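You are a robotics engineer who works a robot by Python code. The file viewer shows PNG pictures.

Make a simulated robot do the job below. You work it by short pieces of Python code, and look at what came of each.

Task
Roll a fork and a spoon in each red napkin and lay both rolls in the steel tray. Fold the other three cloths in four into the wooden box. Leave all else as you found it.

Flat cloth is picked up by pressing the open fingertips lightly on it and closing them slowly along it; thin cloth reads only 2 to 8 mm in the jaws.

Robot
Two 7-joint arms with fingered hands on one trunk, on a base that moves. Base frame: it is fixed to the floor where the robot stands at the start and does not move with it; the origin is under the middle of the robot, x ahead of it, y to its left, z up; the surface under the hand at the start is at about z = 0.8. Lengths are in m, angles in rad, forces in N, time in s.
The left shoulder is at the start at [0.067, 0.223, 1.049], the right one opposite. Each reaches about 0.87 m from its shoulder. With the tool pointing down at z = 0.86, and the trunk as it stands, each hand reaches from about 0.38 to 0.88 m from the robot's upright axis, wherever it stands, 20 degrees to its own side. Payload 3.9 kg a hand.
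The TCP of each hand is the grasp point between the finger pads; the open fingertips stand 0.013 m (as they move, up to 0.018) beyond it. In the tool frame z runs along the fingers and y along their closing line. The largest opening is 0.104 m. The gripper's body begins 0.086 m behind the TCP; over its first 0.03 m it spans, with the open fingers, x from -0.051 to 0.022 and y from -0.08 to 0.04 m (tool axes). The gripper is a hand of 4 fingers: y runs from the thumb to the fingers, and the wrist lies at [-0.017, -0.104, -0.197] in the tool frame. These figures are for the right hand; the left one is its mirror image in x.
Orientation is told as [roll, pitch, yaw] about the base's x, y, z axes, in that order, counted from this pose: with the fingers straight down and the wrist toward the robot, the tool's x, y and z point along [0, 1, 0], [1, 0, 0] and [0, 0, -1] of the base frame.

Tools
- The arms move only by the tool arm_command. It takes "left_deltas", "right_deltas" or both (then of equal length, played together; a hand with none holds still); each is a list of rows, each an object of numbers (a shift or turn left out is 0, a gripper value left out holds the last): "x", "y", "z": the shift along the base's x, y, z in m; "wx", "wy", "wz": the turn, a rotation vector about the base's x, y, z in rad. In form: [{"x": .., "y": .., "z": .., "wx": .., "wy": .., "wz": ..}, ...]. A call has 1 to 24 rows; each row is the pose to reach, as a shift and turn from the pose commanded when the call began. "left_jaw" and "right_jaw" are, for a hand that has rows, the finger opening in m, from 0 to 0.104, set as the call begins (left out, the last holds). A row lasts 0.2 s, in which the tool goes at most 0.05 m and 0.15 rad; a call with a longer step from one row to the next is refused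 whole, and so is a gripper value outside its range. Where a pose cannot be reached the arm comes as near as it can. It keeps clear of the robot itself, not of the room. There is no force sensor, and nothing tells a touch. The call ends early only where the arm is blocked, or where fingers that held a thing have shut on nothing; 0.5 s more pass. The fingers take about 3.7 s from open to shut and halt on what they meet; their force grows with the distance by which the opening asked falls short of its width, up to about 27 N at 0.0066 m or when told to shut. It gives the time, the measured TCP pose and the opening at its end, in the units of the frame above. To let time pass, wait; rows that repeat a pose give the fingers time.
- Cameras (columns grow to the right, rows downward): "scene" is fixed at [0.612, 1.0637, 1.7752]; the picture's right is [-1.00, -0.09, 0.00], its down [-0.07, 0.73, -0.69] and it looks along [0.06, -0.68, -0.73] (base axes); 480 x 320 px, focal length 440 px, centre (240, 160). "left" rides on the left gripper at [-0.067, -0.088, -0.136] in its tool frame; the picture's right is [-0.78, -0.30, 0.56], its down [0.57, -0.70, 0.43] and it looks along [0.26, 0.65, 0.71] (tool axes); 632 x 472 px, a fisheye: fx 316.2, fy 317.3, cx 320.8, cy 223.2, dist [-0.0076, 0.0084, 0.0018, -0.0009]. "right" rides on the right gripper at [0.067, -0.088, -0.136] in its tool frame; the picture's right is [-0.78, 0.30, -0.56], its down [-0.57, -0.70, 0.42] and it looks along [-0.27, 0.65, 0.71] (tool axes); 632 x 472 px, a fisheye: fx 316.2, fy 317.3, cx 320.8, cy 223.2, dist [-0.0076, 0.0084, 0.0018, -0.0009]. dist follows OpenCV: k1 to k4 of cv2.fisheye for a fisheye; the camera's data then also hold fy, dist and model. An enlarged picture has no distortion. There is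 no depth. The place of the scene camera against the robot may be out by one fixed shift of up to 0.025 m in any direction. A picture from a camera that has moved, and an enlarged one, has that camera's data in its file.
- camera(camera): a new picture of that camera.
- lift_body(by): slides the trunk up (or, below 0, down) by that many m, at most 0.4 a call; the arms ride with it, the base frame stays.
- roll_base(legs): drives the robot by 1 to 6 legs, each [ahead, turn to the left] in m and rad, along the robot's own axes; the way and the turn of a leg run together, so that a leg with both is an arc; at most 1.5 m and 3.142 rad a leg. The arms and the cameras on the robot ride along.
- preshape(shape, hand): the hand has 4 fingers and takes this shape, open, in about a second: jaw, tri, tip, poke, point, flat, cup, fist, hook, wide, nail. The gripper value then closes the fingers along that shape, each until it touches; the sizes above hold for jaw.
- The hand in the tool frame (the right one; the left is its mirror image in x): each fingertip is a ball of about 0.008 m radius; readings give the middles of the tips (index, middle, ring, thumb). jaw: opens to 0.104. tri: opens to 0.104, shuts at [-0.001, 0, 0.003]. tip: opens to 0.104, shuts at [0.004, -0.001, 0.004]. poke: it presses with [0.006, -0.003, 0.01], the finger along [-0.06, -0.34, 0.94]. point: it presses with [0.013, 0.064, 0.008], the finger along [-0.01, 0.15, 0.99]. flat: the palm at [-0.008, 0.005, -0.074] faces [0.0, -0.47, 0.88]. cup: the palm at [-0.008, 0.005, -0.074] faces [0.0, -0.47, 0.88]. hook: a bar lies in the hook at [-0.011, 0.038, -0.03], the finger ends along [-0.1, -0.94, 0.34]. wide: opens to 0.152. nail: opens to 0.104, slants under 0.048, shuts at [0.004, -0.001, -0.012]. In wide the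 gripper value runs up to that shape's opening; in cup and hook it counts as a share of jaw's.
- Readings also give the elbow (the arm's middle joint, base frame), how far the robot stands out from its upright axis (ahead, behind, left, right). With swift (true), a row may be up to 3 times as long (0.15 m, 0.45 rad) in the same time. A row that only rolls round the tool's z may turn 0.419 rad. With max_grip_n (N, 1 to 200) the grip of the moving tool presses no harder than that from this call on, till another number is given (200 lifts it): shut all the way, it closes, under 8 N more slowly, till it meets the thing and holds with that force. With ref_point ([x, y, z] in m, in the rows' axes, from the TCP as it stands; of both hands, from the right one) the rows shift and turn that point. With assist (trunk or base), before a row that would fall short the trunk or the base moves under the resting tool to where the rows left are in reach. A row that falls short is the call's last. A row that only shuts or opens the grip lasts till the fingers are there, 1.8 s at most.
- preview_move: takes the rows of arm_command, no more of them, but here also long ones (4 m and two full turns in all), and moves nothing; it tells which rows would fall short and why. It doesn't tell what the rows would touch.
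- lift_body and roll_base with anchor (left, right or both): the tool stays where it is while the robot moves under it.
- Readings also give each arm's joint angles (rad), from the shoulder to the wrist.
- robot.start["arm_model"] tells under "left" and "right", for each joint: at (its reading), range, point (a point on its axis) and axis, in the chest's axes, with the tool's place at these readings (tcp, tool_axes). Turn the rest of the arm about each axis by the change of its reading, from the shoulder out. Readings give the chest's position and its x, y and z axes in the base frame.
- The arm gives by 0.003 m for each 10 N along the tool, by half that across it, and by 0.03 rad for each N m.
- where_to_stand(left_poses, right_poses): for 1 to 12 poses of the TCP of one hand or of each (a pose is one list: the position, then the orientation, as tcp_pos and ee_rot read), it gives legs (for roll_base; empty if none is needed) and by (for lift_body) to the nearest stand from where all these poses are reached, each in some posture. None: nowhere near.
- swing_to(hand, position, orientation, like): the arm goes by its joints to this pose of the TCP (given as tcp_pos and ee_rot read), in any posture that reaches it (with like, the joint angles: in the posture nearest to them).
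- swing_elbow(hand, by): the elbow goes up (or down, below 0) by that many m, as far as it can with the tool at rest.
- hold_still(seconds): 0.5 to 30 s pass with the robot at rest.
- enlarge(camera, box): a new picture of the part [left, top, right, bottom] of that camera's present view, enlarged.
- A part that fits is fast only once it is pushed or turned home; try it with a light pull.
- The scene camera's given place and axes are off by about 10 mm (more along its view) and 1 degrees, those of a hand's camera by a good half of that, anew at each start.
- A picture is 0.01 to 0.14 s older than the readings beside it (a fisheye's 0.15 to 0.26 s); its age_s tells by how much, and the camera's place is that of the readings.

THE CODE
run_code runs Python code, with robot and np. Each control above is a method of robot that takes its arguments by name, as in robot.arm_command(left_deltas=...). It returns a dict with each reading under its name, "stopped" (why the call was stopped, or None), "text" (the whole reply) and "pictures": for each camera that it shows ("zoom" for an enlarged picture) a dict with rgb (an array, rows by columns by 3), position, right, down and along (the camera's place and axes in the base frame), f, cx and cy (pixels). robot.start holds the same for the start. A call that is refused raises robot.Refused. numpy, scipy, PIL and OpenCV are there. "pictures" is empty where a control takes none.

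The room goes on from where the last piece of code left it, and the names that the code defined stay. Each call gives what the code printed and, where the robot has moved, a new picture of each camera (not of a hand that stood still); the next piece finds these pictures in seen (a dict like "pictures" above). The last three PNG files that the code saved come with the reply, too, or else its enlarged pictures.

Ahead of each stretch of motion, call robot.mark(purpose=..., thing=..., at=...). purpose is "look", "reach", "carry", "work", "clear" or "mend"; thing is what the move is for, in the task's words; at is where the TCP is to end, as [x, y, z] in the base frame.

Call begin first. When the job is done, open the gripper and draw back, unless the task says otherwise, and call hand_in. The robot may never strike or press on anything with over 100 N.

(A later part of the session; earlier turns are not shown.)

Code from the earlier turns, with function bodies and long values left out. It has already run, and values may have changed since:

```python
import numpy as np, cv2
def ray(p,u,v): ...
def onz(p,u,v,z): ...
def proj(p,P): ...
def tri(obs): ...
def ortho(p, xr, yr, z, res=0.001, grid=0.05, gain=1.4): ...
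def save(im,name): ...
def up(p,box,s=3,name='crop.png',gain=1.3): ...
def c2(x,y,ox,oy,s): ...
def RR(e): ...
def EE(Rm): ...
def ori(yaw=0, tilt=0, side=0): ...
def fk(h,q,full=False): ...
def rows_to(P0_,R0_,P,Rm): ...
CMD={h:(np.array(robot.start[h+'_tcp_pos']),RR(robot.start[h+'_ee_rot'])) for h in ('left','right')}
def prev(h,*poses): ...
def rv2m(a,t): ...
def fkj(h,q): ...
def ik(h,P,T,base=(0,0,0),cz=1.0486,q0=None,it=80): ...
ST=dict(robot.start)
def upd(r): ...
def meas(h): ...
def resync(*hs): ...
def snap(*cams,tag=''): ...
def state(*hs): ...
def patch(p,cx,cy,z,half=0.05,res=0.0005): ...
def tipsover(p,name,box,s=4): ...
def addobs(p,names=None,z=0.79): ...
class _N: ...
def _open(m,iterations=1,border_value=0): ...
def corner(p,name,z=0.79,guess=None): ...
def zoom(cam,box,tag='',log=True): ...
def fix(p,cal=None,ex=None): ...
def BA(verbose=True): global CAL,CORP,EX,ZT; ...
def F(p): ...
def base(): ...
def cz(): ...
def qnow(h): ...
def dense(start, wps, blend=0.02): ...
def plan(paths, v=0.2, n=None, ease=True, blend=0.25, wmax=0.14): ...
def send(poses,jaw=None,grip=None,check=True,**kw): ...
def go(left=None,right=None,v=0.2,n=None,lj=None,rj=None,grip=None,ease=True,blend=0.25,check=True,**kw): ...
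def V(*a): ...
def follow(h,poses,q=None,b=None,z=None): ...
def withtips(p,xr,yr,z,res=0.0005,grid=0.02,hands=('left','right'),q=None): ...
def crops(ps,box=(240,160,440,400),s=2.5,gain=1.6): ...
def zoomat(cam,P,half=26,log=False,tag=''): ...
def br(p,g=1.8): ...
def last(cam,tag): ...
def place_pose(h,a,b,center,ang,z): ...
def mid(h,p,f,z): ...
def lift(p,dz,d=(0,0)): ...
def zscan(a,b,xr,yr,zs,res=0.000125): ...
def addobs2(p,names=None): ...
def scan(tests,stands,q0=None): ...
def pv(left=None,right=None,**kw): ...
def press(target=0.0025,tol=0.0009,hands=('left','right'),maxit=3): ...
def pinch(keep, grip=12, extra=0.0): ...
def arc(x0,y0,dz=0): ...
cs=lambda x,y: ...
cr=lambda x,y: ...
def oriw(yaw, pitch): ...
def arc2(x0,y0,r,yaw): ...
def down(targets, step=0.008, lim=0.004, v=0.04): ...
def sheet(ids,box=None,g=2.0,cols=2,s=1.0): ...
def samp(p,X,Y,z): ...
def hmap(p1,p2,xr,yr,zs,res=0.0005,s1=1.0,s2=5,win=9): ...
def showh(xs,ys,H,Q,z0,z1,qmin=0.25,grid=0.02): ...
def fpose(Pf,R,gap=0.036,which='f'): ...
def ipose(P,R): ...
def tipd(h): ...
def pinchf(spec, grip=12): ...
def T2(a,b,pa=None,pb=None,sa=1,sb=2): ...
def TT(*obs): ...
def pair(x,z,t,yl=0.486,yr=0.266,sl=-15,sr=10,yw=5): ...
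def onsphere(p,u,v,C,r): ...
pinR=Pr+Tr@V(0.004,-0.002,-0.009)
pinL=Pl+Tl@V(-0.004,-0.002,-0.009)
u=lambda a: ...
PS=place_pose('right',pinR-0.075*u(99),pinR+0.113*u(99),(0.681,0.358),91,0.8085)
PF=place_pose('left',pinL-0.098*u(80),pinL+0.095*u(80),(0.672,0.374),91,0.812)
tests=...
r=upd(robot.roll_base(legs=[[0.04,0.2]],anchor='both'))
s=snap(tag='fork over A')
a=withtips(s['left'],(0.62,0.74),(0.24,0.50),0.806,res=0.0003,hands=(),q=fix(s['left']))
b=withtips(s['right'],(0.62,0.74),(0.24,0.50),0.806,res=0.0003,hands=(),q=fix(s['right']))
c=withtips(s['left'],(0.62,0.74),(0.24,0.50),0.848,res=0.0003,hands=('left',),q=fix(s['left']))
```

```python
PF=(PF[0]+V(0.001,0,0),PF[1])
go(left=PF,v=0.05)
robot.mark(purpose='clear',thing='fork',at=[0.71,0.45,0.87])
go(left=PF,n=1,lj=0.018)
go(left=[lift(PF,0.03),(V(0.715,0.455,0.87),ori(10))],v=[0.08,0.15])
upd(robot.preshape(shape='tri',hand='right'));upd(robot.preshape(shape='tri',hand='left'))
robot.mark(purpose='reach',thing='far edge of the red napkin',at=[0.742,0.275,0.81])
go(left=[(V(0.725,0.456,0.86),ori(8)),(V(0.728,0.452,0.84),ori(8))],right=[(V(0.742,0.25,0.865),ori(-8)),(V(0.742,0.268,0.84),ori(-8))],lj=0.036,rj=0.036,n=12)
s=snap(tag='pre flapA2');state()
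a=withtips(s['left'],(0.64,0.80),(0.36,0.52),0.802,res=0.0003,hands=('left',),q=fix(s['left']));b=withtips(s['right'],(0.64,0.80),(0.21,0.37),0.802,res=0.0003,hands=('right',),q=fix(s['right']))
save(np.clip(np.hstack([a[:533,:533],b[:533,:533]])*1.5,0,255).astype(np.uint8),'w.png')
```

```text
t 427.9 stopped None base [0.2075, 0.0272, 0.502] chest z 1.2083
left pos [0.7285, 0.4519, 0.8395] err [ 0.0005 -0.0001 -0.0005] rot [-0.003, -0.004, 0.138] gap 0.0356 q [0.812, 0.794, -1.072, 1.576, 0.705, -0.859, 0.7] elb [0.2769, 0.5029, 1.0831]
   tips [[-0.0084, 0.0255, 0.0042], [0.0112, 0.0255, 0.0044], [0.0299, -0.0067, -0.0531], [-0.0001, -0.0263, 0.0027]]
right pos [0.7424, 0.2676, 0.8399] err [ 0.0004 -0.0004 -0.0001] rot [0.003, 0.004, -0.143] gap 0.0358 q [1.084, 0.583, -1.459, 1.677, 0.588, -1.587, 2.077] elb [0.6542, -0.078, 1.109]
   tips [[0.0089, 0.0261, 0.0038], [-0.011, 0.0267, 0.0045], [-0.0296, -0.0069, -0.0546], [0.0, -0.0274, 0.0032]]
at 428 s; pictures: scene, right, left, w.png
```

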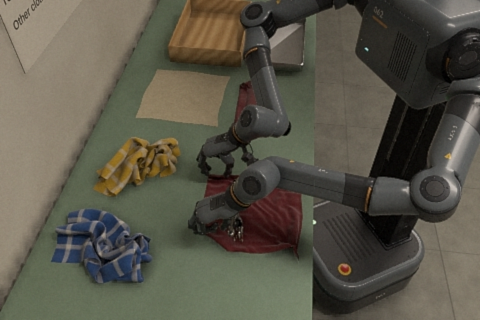

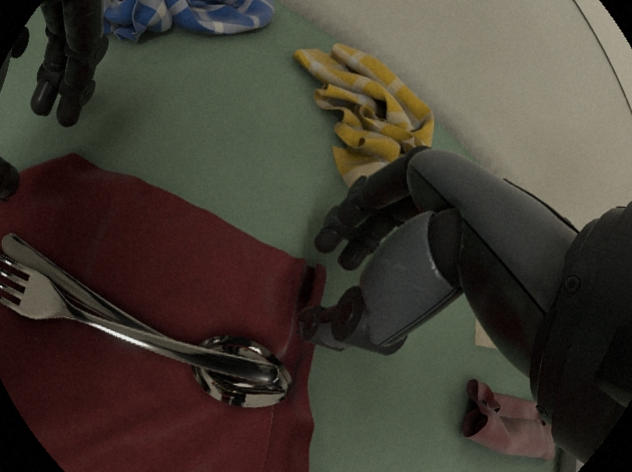

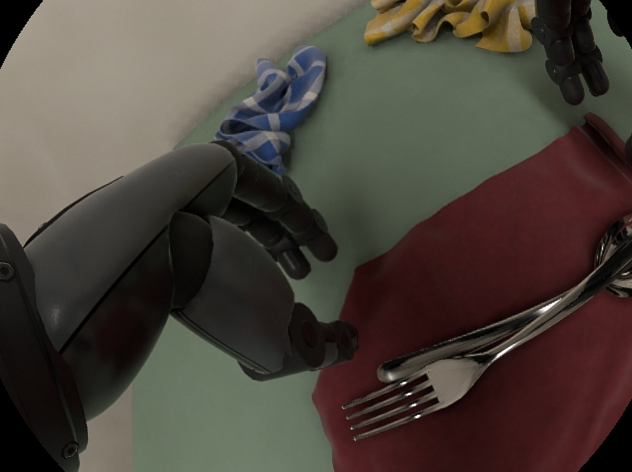

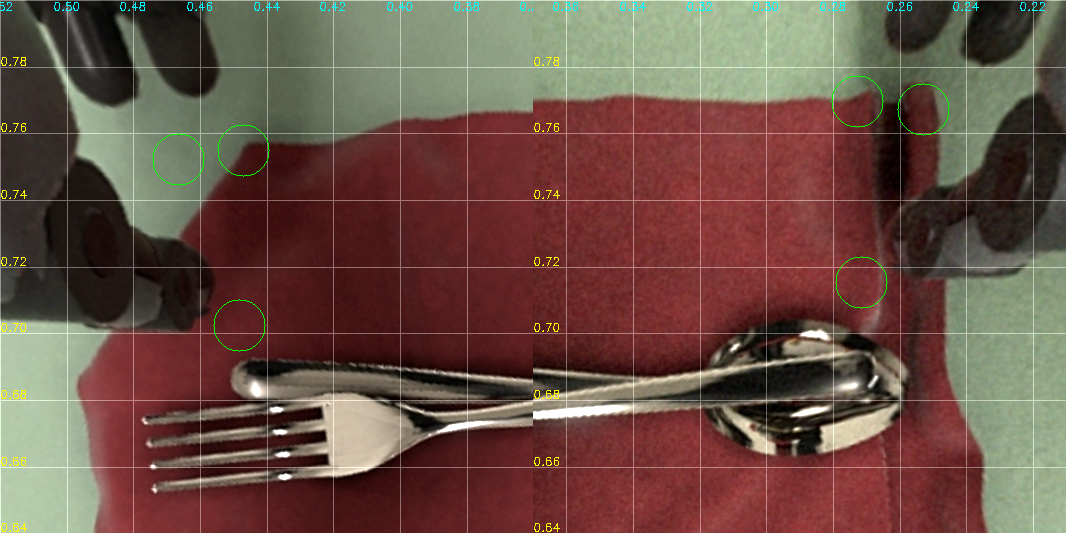

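```python
FLp=(V(0.7255,0.439,0.807),ori(-5));FRp=(V(0.737,0.267,0.809),ori(5))
go(left=[lift(FLp,0.016),FLp],right=[lift(FRp,0.016),FRp],v=[0.08,0.04],lj=0.031,rj=0.034)
press(target=0.003)
pinchf({'left':('c',None),'right':('c',None)},grip=8)
s=snap('left','right',tag='closed flapA2')
za=zoomat('right',meas('left')[0],50);zb=zoomat('left',meas('right')[0],50)
save(np.hstack([br(za,2.6),br(zb,2.2)]),'b.png')
```

```text
press {'left': (np.float64(0.8093), np.float64(0.0023)), 'right': (np.float64(0.8118), np.float64(0.0028))}
left tips (np.float64(0.0123), np.float64(0.0121)) pos [0.7258, 0.4389, 0.8104]
right tips (np.float64(0.0135), np.float64(0.0146)) pos [0.7364, 0.2672, 0.812]
at 433 s; pictures: scene, right, left, b.png
```

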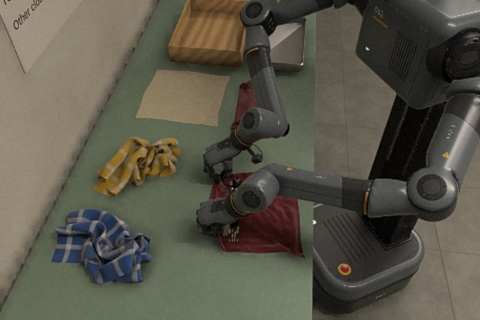

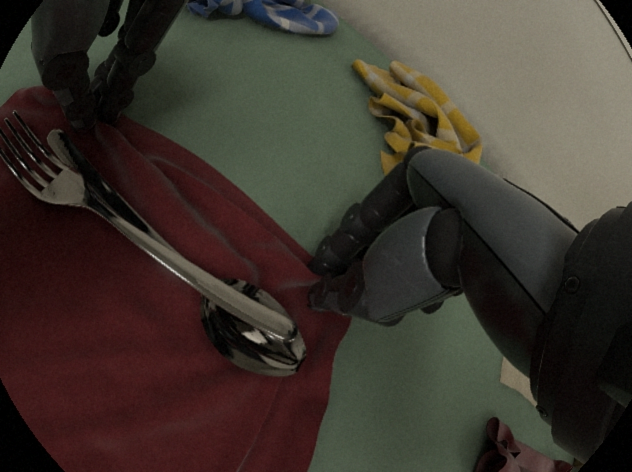

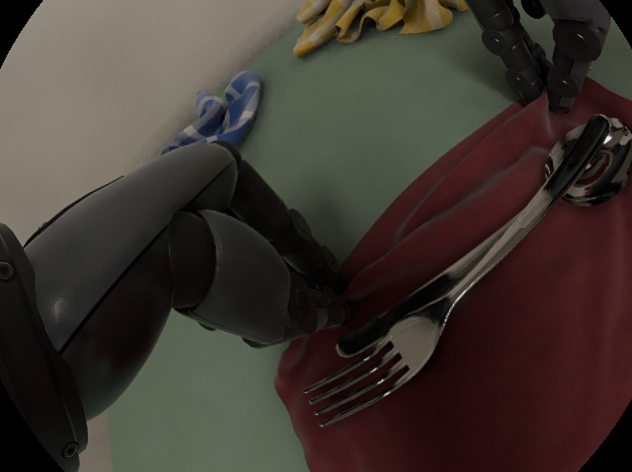

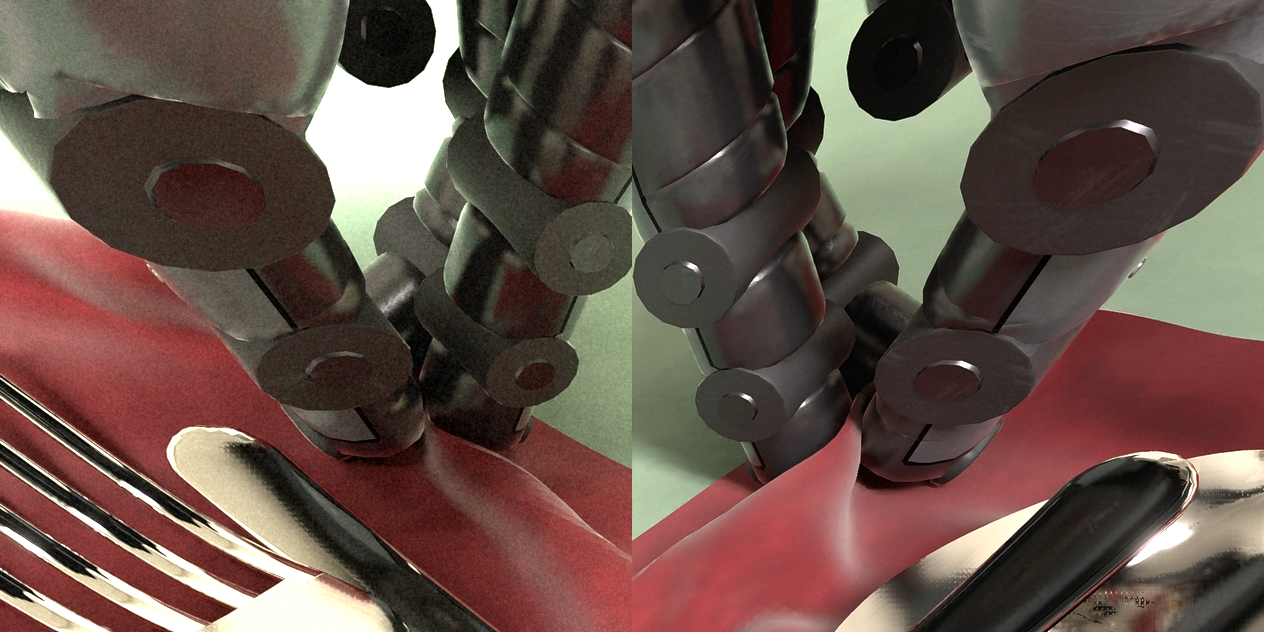

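```python
robot.mark(purpose='work',thing='red napkin: turn the far edge over fork and spoon',at=[0.63,0.265,0.825])
go(left=[(V(0.731,0.441,0.823),ori(-5,2)),(V(0.72,0.442,0.845),ori(-5,10))],right=[(V(0.742,0.265,0.825),ori(5,2)),(V(0.728,0.264,0.848),ori(5,10))],v=0.028,lj=0,rj=0,grip=16)
print(tipd('left'),tipd('right'))
s=snap('left','right',tag='apex flapA2')
save(np.clip(np.vstack([withtips(s['left'],(0.62,0.76),(0.22,0.52),0.805,q=fix(s['left']),res=0.0003),withtips(s['right'],(0.62,0.76),(0.22,0.52),0.805,q=fix(s['right']),res=0.0003)])*1.5,0,255).astype(np.uint8),'b.png')
```

```text
(np.float64(0.0115), np.float64(0.0113)) (np.float64(0.0135), np.float64(0.0125))
at 435 s; pictures: scene, right, left, b.png
```

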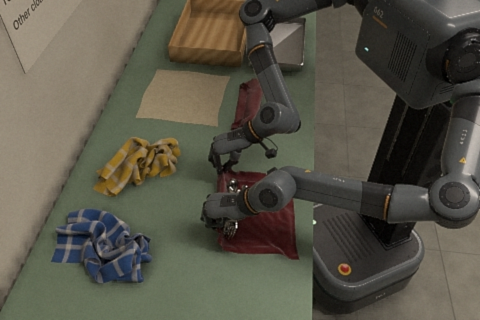

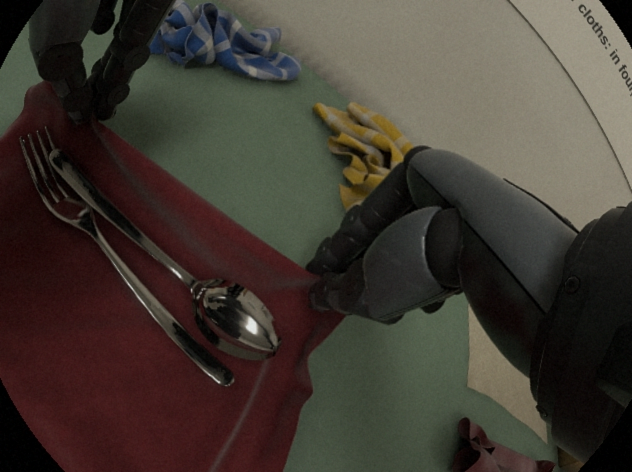

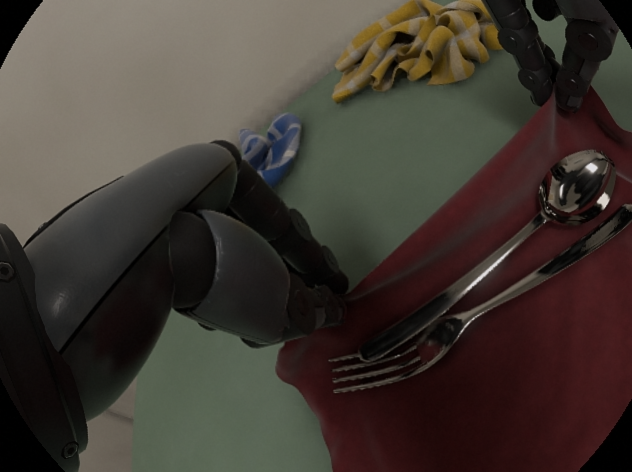

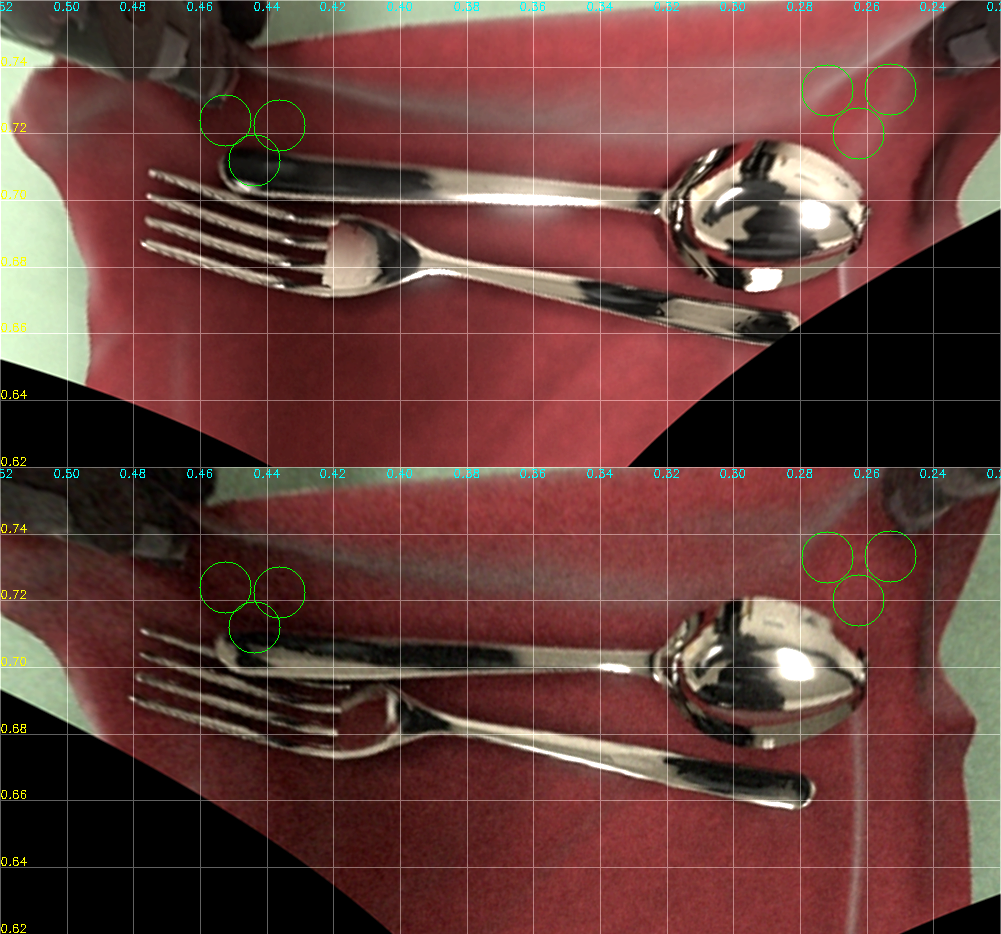

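```python
go(left=[(V(0.692,0.443,0.850),ori(-5,18)),(V(0.655,0.444,0.838),ori(-5,26))],right=[(V(0.692,0.264,0.854),ori(5,18)),(V(0.645,0.265,0.841),ori(5,26))],v=0.035)
print(tipd('left'),tipd('right'))
s=snap(tag='mid flapA2')
save(np.clip(np.vstack([withtips(s['left'],(0.58,0.74),(0.22,0.52),0.808,q=fix(s['left']),res=0.0003),withtips(s['right'],(0.58,0.74),(0.22,0.52),0.808,q=fix(s['right']),res=0.0003)])*1.5,0,255).astype(np.uint8),'b.png')
zs=zoomat('scene',V(0.67,0.45,0.81),half=40);save(br(zs,2),'z.png')
```

```text
(np.float64(0.0115), np.float64(0.0109)) (np.float64(0.0126), np.float64(0.0116))
at 441 s; pictures: scene, right, left, b.png, z.png
```

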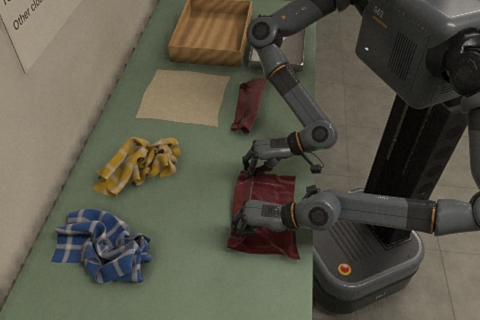

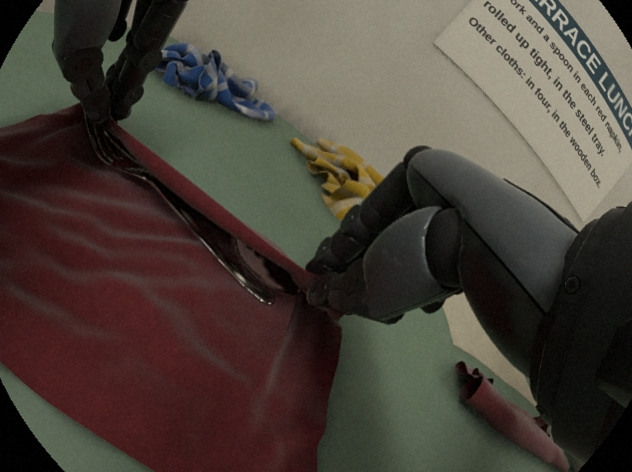

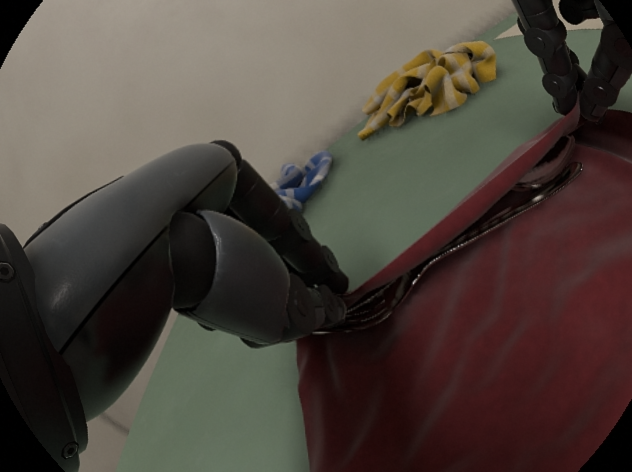

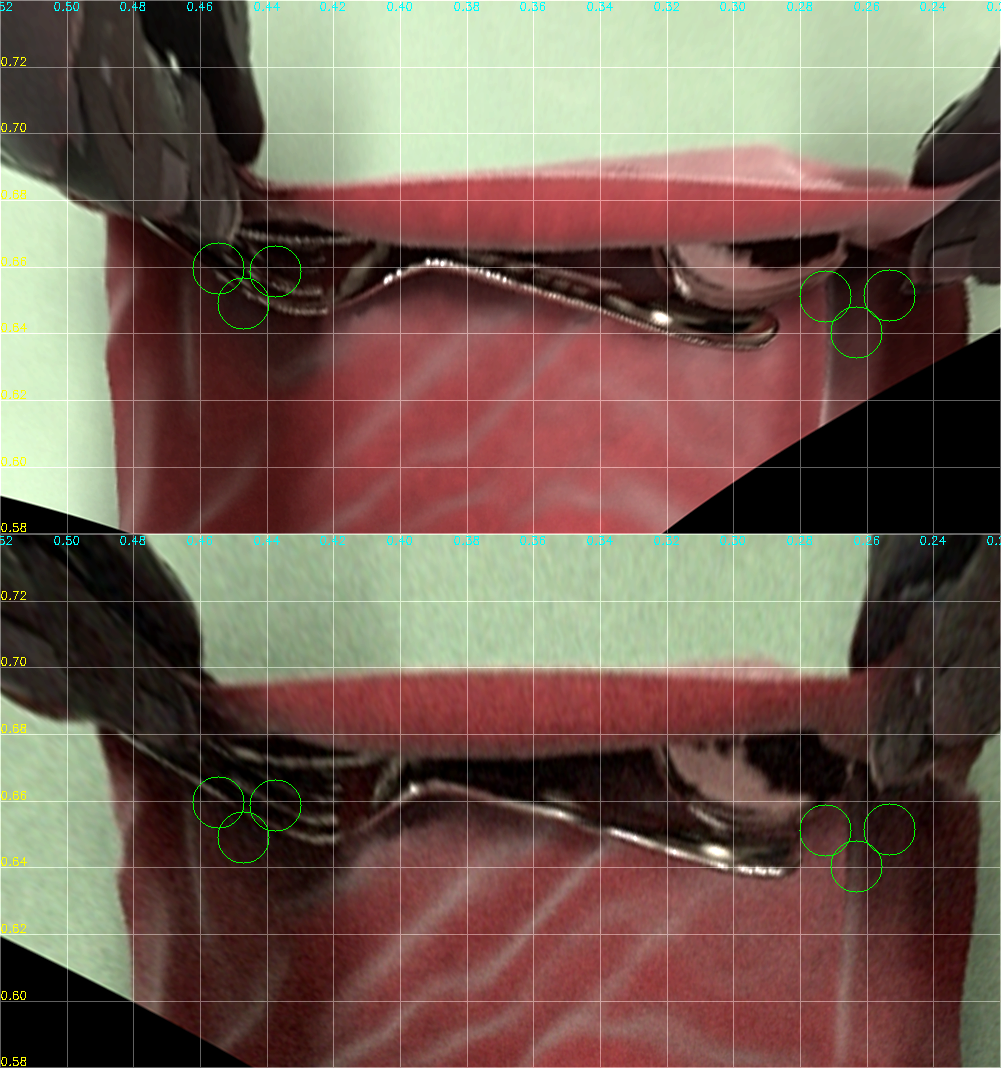

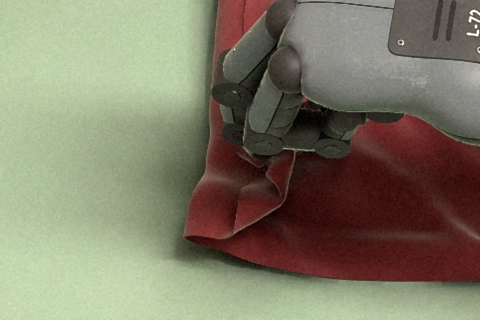

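```python
eL=(V(0.630,0.446,0.824),ori(-5,28));eR=(V(0.618,0.263,0.825),ori(5,28))
go(left=[(V(0.639,0.445,0.832),ori(-5,27)),eL],right=[(V(0.628,0.264,0.834),ori(5,27)),eR],v=0.04)
robot.mark(purpose='clear',thing='red napkin',at=[0.58,0.24,0.865])
go(left=eL,right=eR,n=1,lj=0.018,rj=0.018)
go(left=[(V(0.615,0.464,0.83),ori(-5,24)),(V(0.58,0.49,0.865),ori(0,8))],right=[(V(0.603,0.246,0.831),ori(5,24)),(V(0.575,0.24,0.865),ori(5,8))],v=[0.06,0.1])
s=snap(tag='after flapA2')
save(np.clip(np.vstack([withtips(s['left'],(0.48,0.72),(0.19,0.54),0.802,q=fix(s['left']),res=0.0004),withtips(s['right'],(0.48,0.72),(0.19,0.54),0.802,q=fix(s['right']),res=0.0004)])*1.5,0,255).astype(np.uint8),'b.png')
```

```text
at 448 s; pictures: scene, right, left, b.png
```

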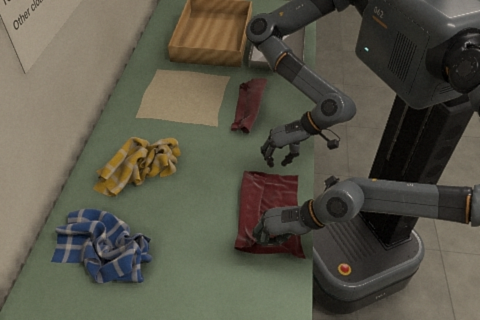

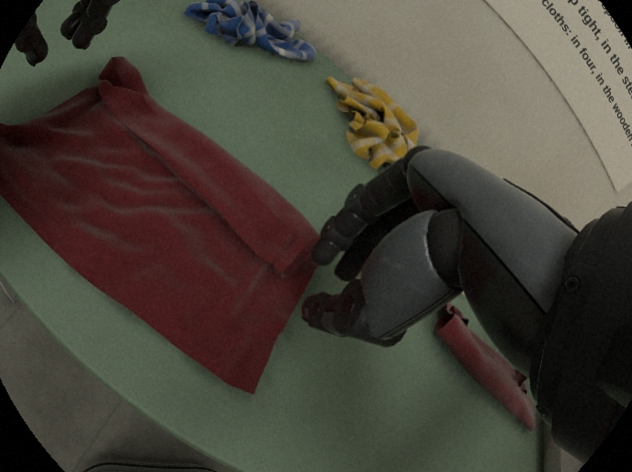

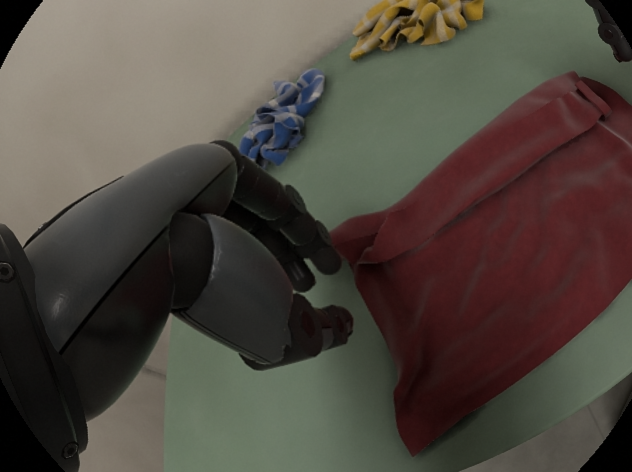

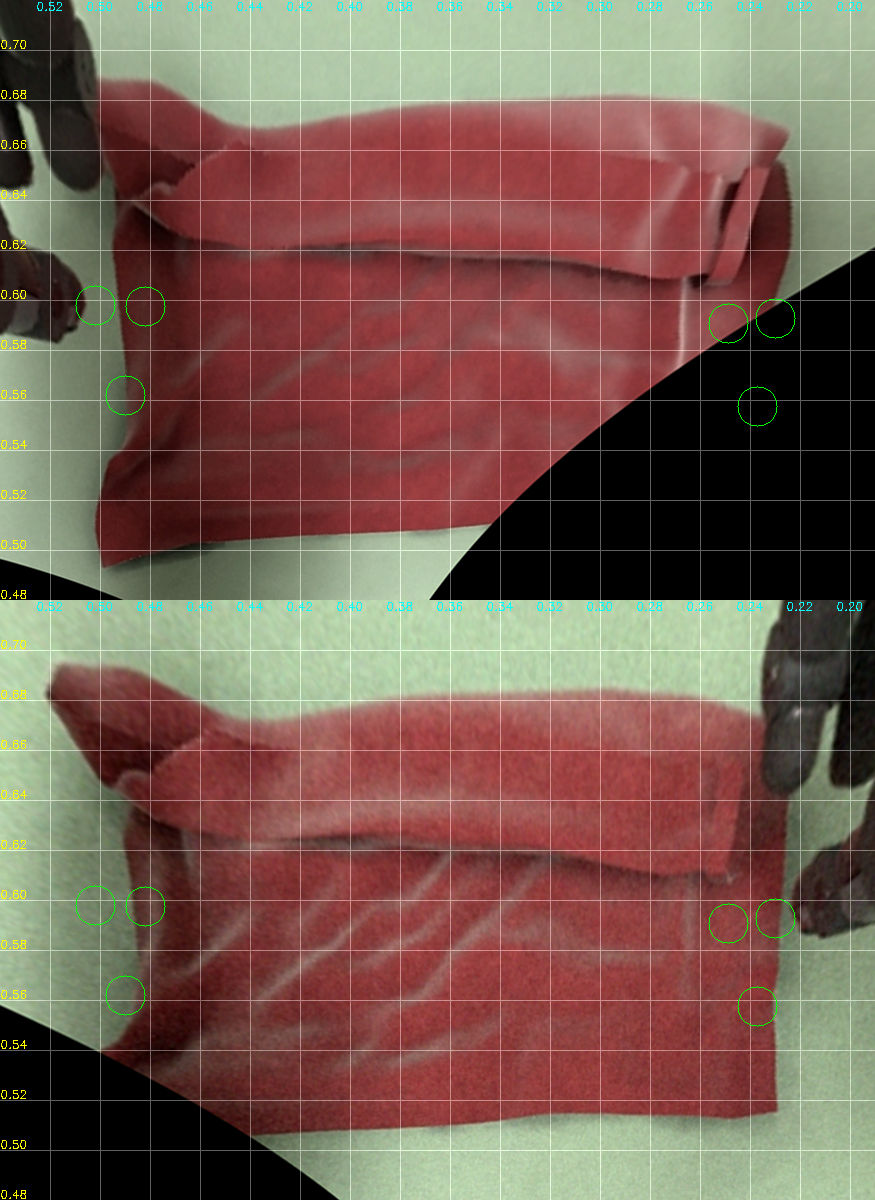

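```python
NL=(V(0.512,0.467,0.807),ori(-84));NR=(V(0.524,0.262,0.809),ori(88))
def wrap(y0,x0,yaw,r):
    pts=[]
    for th,pit in((150,0),(120,5),(90,12)): pts.append((V(0.637+r*np.cos(np.radians(th)),y0,0.810+r*np.sin(np.radians(th))),oriw(yaw,pit)))
    r2=r-0.014
    for th,pit in((60,22),(30,30)): pts.append((V(0.640+r2*np.cos(np.radians(th)),y0,0.824+r2*np.sin(np.radians(th))),oriw(yaw,pit)))
    pts.append((V(0.640+r2-0.004,y0,0.822),oriw(yaw,35)))
    return pts
WLp=[lift(NL,0.03),NL]+wrap(0.45,0,-88,0.124);WRp=[lift(NR,0.03),NR]+wrap(0.279,0,88,0.113)
for b in [base(),(0.14,-0.005,0.45),(0.17,0.01,0.35)]:
    print(b);follow('left',WLp,b=b);follow('right',WRp,b=b)
pv(left=WLp,right=WRp,v=0.1)
```

```text
(0.2075, 0.0272, 0.502)
left [0.512 0.467 0.837] e0.000 m0.71 [ 0.67  1.17 -0.87  1.73  1.93 -1.3  -1.47] elb [0.18 0.54 1.13]
left [0.512 0.467 0.807] e0.000 m0.69 [ 0.59  1.09 -0.82  1.68  1.84 -1.32 -1.5 ] elb [0.18 0.53 1.11]
left [0.53  0.45  0.872] e0.000 m0.61 [ 0.71  1.13 -0.81  1.76  1.92 -1.4  -1.43] elb [0.2  0.54 1.13]
left [0.575 0.45  0.917] e0.000 m0.49 [ 0.96  1.03 -0.93  1.57  2.01 -1.52 -1.36] elb [0.26 0.54 1.16]
left [0.637 0.45  0.934] e0.000 m0.34 [ 1.21  0.76 -1.06  1.11  2.04 -1.67 -1.38] elb [0.35 0.5  1.17]
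left [0.695 0.45  0.919] e0.033 m0.08 [ 1.4   0.23 -0.78  0.22  1.58 -1.93 -1.61] elb [0.45 0.37 1.18]
left [0.735 0.45  0.879] e0.092 m0.09 [ 1.37  0.19 -0.87  0.22  1.58 -1.92 -1.54] elb [0.45 0.36 1.17]
left [0.746 0.45  0.822] e0.127 m0.13 [ 1.31  0.16 -0.94  0.22  1.58 -1.88 -1.53] elb [0.45 0.36 1.15]
right [0.524 0.262 0.839] e0.000 m0.30 [ 0.97  0.84 -1.59  2.21  0.44 -0.83  0.88] elb [ 0.66 -0.16  1.11]
right [0.524 0.262 0.809] e0.000 m0.38 [ 0.73  0.77 -1.44  2.14  0.4  -0.88  0.69] elb [ 0.63 -0.18  1.05]
right [0.539 0.279 0.866] e0.000 m0.32 [ 0.78  0.76 -1.29  2.2   0.57 -1.    0.61] elb [ 0.63 -0.17  1.06]
right [0.58  0.279 0.908] e0.000 m0.33 [ 0.84  0.84 -1.15  2.18  0.9  -0.98  0.48] elb [ 0.65 -0.18  1.09]
right [0.637 0.279 0.923] e0.000 m0.50 [ 0.9   0.88 -1.04  2.01  1.27 -0.94  0.25] elb [ 0.66 -0.18  1.11]
right [0.69  0.279 0.91 ] e0.000 m0.81 [ 0.87  0.78 -0.91  1.71  1.57 -1.04 -0.05] elb [ 0.65 -0.16  1.1 ]
right [0.726 0.279 0.874] e0.000 m0.82 [ 0.84  0.61 -0.78  1.36  1.67 -1.19 -0.28] elb [ 0.64 -0.12  1.07]
right [0.735 0.279 0.822] e0.000 m0.74 [ 0.84  0.44 -0.7   1.05  1.66 -1.26 -0.46] elb [ 0.63 -0.08  1.05]
(0.14, -0.005, 0.45)
left [0.512 0.467 0.837] e0.000 m0.60 [ 0.77  1.03 -0.86  1.42  1.92 -1.4  -1.55] elb [0.18 0.5  1.12]
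left [0.512 0.467 0.807] e0.000 m0.60 [ 0.72  0.96 -0.82  1.36  1.84 -1.41 -1.59] elb [0.19 0.49 1.1 ]
left [0.53  0.45  0.872] e0.000 m0.53 [ 0.84  1.01 -0.84  1.44  1.92 -1.48 -1.52] elb [0.2  0.5  1.13]
left [0.575 0.45  0.917] e0.000 m0.40 [ 1.08  0.88 -0.96  1.17  1.99 -1.61 -1.49] elb [0.26 0.48 1.16]
left [0.637 0.45  0.934] e0.015 m0.14 [ 1.41  0.32 -0.73  0.17  1.57 -1.86 -1.77] elb [0.39 0.35 1.2 ]
left [0.695 0.45  0.919] e0.086 m0.12 [ 1.43  0.28 -0.83  0.17  1.57 -1.88 -1.65] elb [0.4  0.34 1.2 ]
left [0.735 0.45  0.879] e0.144 m0.14 [ 1.41  0.24 -0.91  0.17  1.57 -1.87 -1.59] elb [0.4  0.33 1.18]
left [0.746 0.45  0.822] e0.176 m0.14 [ 1.35  0.21 -0.96  0.17  1.58 -1.83 -1.58] elb [0.4  0.32 1.16]
right [0.524 0.262 0.839] e0.000 m0.53 [ 1.1   0.75 -1.56  1.98  0.7  -0.7   0.68] elb [ 0.59 -0.18  1.13]
right [0.524 0.262 0.809] e0.000 m0.60 [ 0.87  0.68 -1.4   1.91  0.66 -0.78  0.51] elb [ 0.56 -0.19  1.07]
right [0.539 0.279 0.866] e0.000 m0.57 [ 0.92  0.67 -1.27  1.95  0.8  -0.91  0.43] elb [ 0.57 -0.18  1.08]
right [0.58  0.279 0.908] e0.000 m0.63 [ 0.99  0.71 -1.16  1.88  1.11 -0.93  0.27] elb [ 0.58 -0.18  1.11]
right [0.637 0.279 0.923] e0.000 m0.87 [ 1.03  0.67 -1.03  1.64  1.42 -0.99  0.  ] elb [ 0.59 -0.16  1.12]
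right [0.69  0.279 0.91 ] e0.000 m0.84 [ 1.04  0.5  -0.86  1.21  1.62 -1.17 -0.3 ] elb [ 0.58 -0.12  1.1 ]
right [0.726 0.279 0.874] e0.002 m0.32 [ 1.24  0.16 -0.59  0.36  1.59 -1.35 -0.73] elb [ 0.55 -0.01  1.14]
right [0.735 0.279 0.822] e0.035 m0.09 [ 1.27  0.08 -0.55  0.12  1.62 -1.3  -0.87] elb [0.54 0.01 1.14]
(0.17, 0.01, 0.35)
left [0.512 0.467 0.837] e0.000 m0.70 [ 0.53  1.27 -0.73  1.67  1.98 -1.3  -1.52] elb [0.18 0.53 1.14]
left [0.512 0.467 0.807] e0.000 m0.67 [ 0.45  1.16 -0.65  1.62  1.87 -1.34 -1.54] elb [0.19 0.52 1.11]
left [0.53  0.45  0.872] e0.000 m0.58 [ 0.56  1.21 -0.64  1.7   1.94 -1.42 -1.46] elb [0.2  0.52 1.13]
left [0.575 0.45  0.917] e0.000 m0.47 [ 0.85  1.14 -0.82  1.5   2.02 -1.54 -1.39] elb [0.26 0.52 1.16]
left [0.637 0.45  0.934] e0.000 m0.31 [ 1.15  0.87 -1.01  1.03  2.04 -1.7  -1.43] elb [0.35 0.48 1.17]
left [0.695 0.45  0.919] e0.041 m0.06 [ 1.23  0.51 -0.72  0.53  1.61 -1.94 -1.48] elb [0.42 0.4  1.16]
left [0.735 0.45  0.879] e0.100 m0.07 [ 1.23  0.47 -0.8   0.53  1.61 -1.94 -1.41] elb [0.42 0.39 1.16]
left [0.746 0.45  0.822] e0.134 m0.11 [ 1.18  0.45 -0.87  0.53  1.6  -1.9  -1.4 ] elb [0.42 0.38 1.14]
right [0.524 0.262 0.839] e0.000 m0.52 [ 1.11  0.65 -1.6   2.    0.66 -0.74  0.7 ] elb [ 0.6  -0.18  1.12]
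right [0.524 0.262 0.809] e0.000 m0.58 [ 0.88  0.58 -1.44  1.93  0.62 -0.82  0.51] elb [ 0.57 -0.19  1.06]
right [0.539 0.279 0.866] e0.000 m0.55 [ 0.93  0.56 -1.31  1.96  0.76 -0.95  0.44] elb [ 0.58 -0.18  1.07]
right [0.58  0.279 0.908] e0.000 m0.61 [ 1.01  0.61 -1.2   1.91  1.06 -0.95  0.3 ] elb [ 0.59 -0.18  1.1 ]
right [0.637 0.279 0.923] e0.000 m0.83 [ 1.06  0.59 -1.08  1.69  1.38 -0.99  0.04] elb [ 0.6  -0.17  1.11]
right [0.69  0.279 0.91 ] e0.000 m0.84 [ 1.06  0.44 -0.92  1.28  1.6  -1.14 -0.25] elb [ 0.59 -0.13  1.1 ]
right [0.726 0.279 0.874] e0.000 m0.57 [ 1.16  0.17 -0.75  0.65  1.66 -1.31 -0.59] elb [ 0.57 -0.05  1.11]
right [0.735 0.279 0.822] e0.029 m0.12 [ 1.27 -0.02 -0.6   0.15  1.62 -1.32 -0.85] elb [0.55 0.01 1.14]
32 left hand would fall short: row 19, 20, 21, 22, 23, 24 (row 19: the arm is stretched; short by 0.012 m and 0.035 rad; no clear posture reaches the last pose from here; it does with the base 0.2 m ahead and 0.0 to the left and the trunk moved by -0.15; with assist the robot looks for a place from which the rows are in reach)
at 448 s; pictures: scene
```

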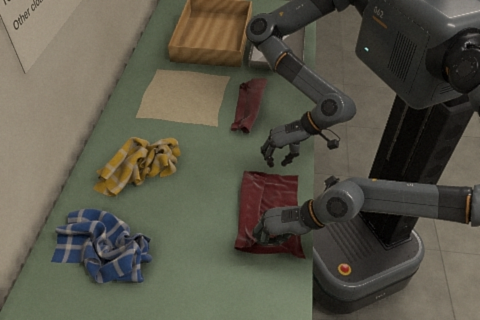

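```python
def wrap(y0,yaws,pits,r):
    pts=[];r2=r-0.014
    P=[V(0.637+r*np.cos(np.radians(th)),y0,0.810+r*np.sin(np.radians(th))) for th in(150,120,90)]+[V(0.640+r2*np.cos(np.radians(th)),y0,0.824+r2*np.sin(np.radians(th))) for th in(60,30)]+[V(0.640+r2-0.004,y0,0.822)]
    return [(p,oriw(a,b)) for p,a,b in zip(P,yaws,pits)]
WLp=[lift(NL,0.03),NL]+wrap(0.45,(-82,-76,-66,-54,-44,-40),(0,2,4,6,6,6),0.124);WRp=[lift(NR,0.03),NR]+wrap(0.279,(86,82,76,68,62,60),(0,4,10,16,20,22),0.113)
pv(left=WLp,right=WRp,v=0.1)
robot.mark(purpose='reach',thing='near corners of the red napkin',at=[0.524,0.262,0.809])
go(left=[(V(0.52,0.472,0.86),ori(-70)),lift(NL,0.028)],right=[(V(0.53,0.257,0.86),ori(74)),lift(NR,0.028)],lj=0.036,rj=0.036)
state()
s=snap('left','right',tag='pre nearA2')
save(np.clip(np.hstack([withtips(s['left'],(0.46,0.60),(0.40,0.54),0.80,q=fix(s['left']),res=0.0003)[:466,:466],withtips(s['right'],(0.46,0.60),(0.19,0.33),0.80,q=fix(s['right']),res=0.0003)[:466,:466]])*1.5,0,255).astype(np.uint8),'b.png')
```

```text
32 every row is in reach
t 451.0 stopped None base [0.2075, 0.0272, 0.502] chest z 1.2082
left pos [0.5118, 0.467, 0.8353] err [-0.0002  0.      0.0003] rot [0.0, -0.005, -1.463] gap 0.0352 q [0.801, 1.23, -1.056, 1.733, 2.033, -1.206, -1.511] elb [0.19, 0.549, 1.16]
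   tips [[-0.0088, 0.0261, 0.0037], [0.0115, 0.0263, 0.004], [0.0307, -0.0067, -0.0536], [0.0002, -0.0268, 0.0041]]
right pos [0.5242, 0.2618, 0.8373] err [ 0.0002 -0.0002  0.0003] rot [-0.004, 0.0, 1.534] gap 0.0362 q [1.257, 0.848, -1.864, 2.194, 0.34, -0.684, 1.169] elb [0.6759, -0.131, 1.1741]
   tips [[0.0082, 0.0254, 0.0044], [-0.011, 0.0254, 0.0051], [-0.0305, -0.0069, -0.0539], [0.0, -0.0263, 0.0033]]
at 451 s; pictures: scene, right, left, b.png
```

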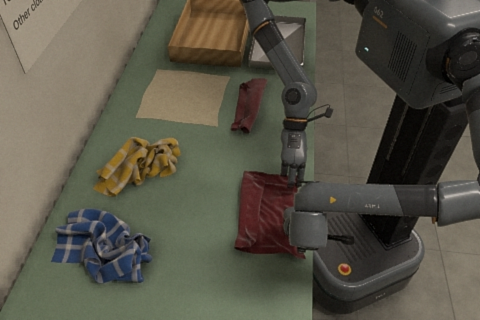

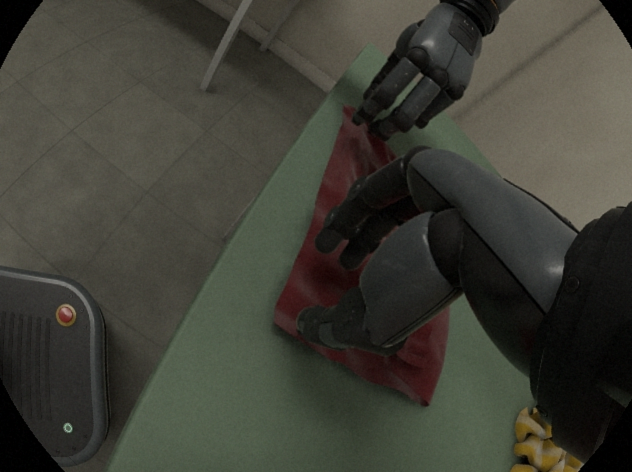

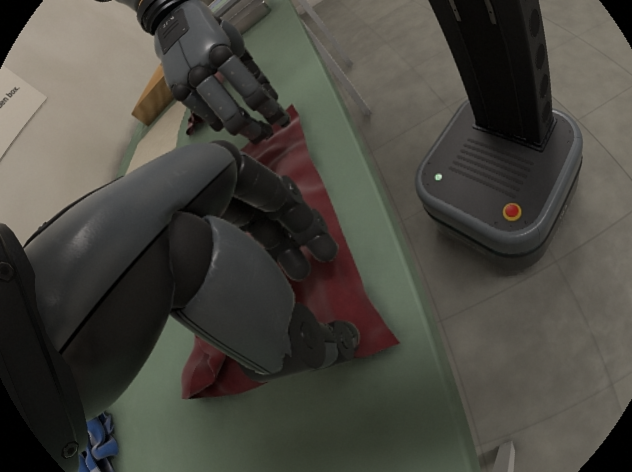

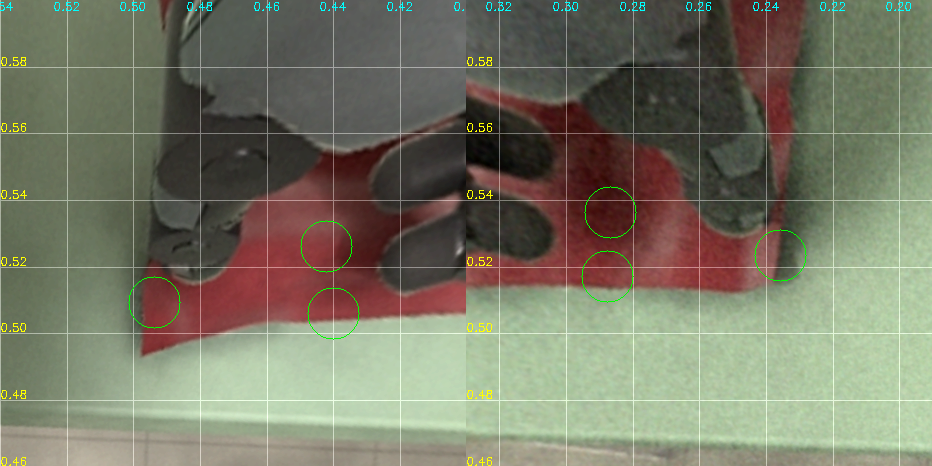

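```python
NL=(V(0.512,0.463,0.807),ori(-84));NR=(V(0.523,0.268,0.809),ori(88))
go(left=[lift(NL,0.012),NL],right=[lift(NR,0.012),NR],v=[0.08,0.04])
press(target=0.003)
pinchf({'left':('f',None),'right':('f',None)},grip=9)
s=snap('left','right',tag='closed nearA2')
za=zoomat('right',meas('left')[0],40);zb=zoomat('left',meas('right')[0],40)
zc=zoomat('left',meas('left')[0],75);zd=zoomat('right',meas('right')[0],75)
save(np.vstack([np.hstack([br(za,2.6),br(zb,2.2)]),np.hstack([br(zc,2.2),br(zd,2.6)])]),'b.png')
```

```text
press {'left': (np.float64(0.8099), np.float64(0.0029)), 'right': (np.float64(0.8117), np.float64(0.0027))}
left tips (np.float64(0.0142), np.float64(0.0123)) pos [0.5145, 0.4468, 0.8111]
right tips (np.float64(0.0144), np.float64(0.0135)) pos [0.5222, 0.2845, 0.8126]
at 454 s; pictures: scene, right, left, b.png
```

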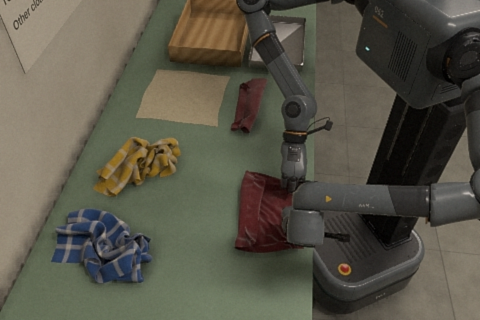

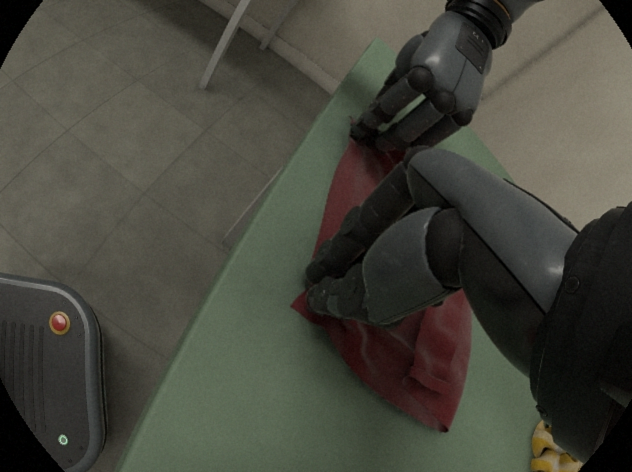

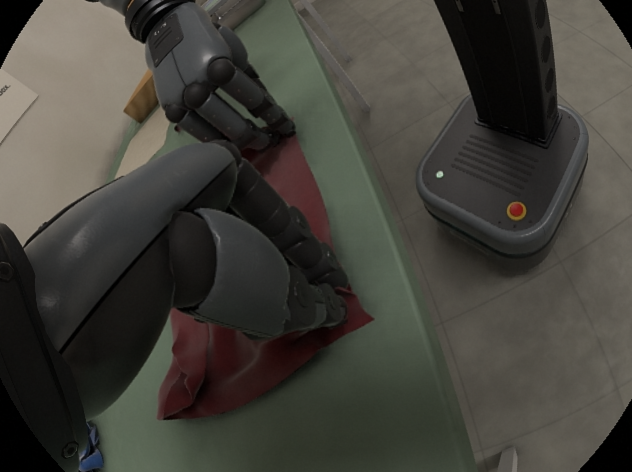

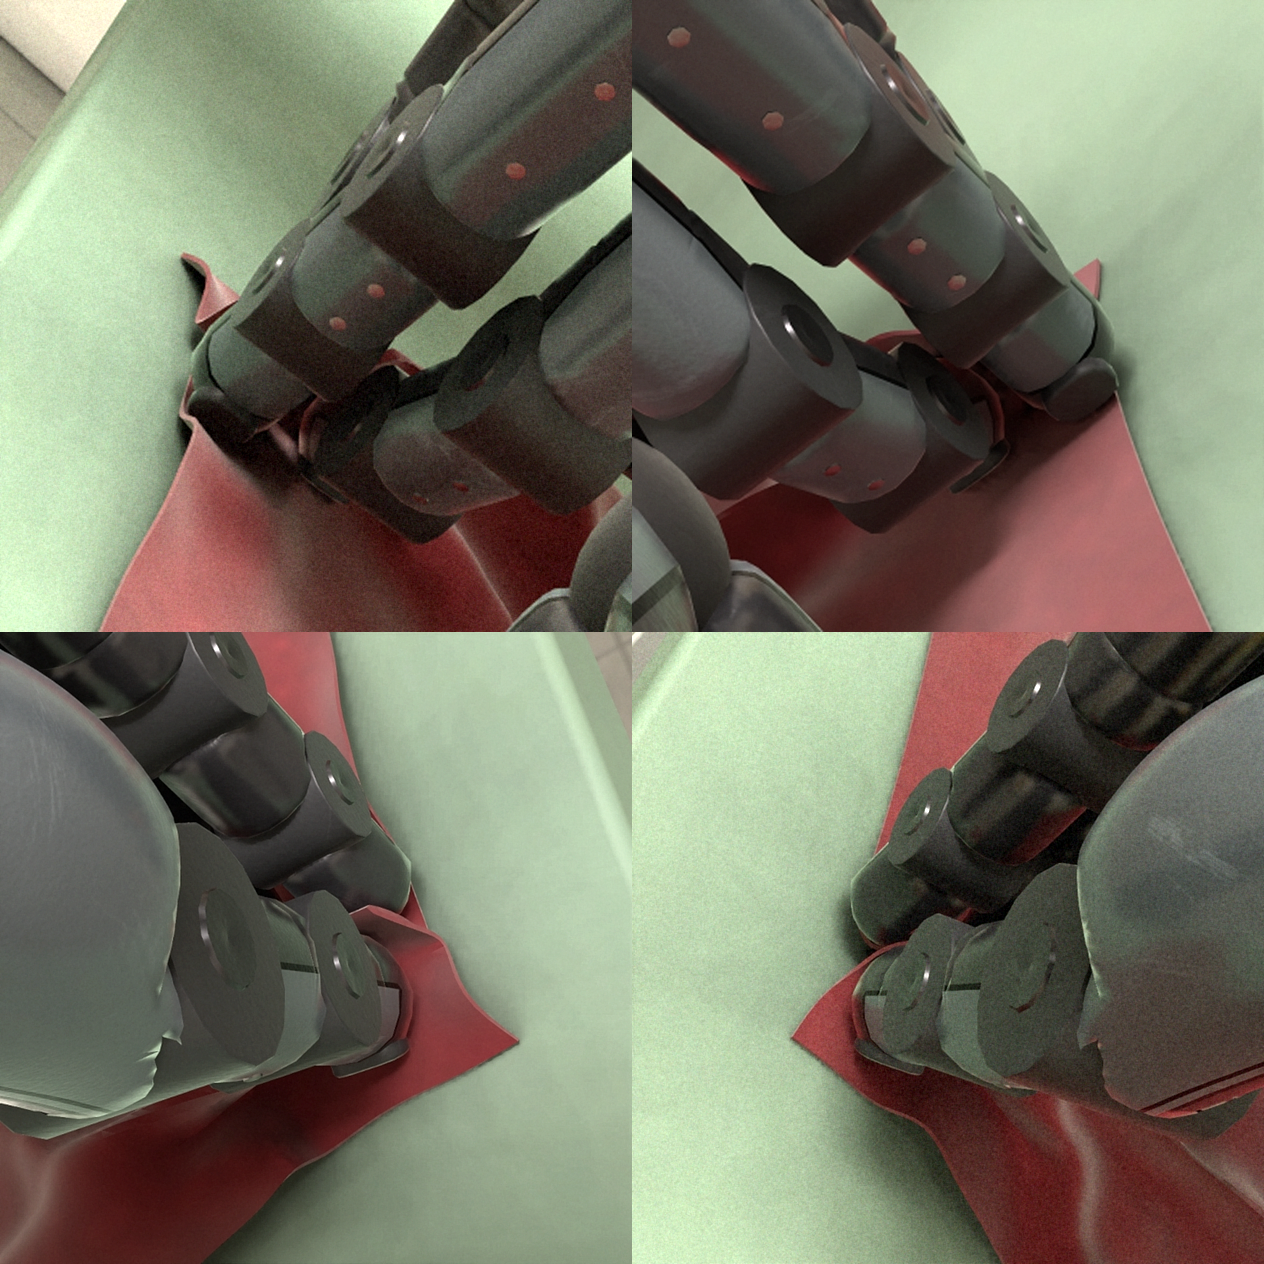

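```python
wl=wrap(0.448,(-82,-76,-66,-54,-44,-40),(0,2,4,6,6,6),0.121);wr=wrap(0.284,(86,82,76,68,62,60),(0,4,10,16,20,22),0.113)
robot.mark(purpose='work',thing='red napkin: wrap the long side over the bundle',at=np.round(wr[-1][0],3).tolist())
go(left=wl[:3],right=wr[:3],v=0.06,lj=0,rj=0,grip=16);print(tipd('left'),tipd('right'))
s=snap(tag='apex nearA2')
z=zoomat('scene',V(0.64,0.37,0.84),50);save(br(z,1.8),'a.png')
```

```text
(np.float64(0.0142), np.float64(0.0117)) (np.float64(0.0121), np.float64(0.0112))
at 459 s; pictures: scene, right, left, a.png
```

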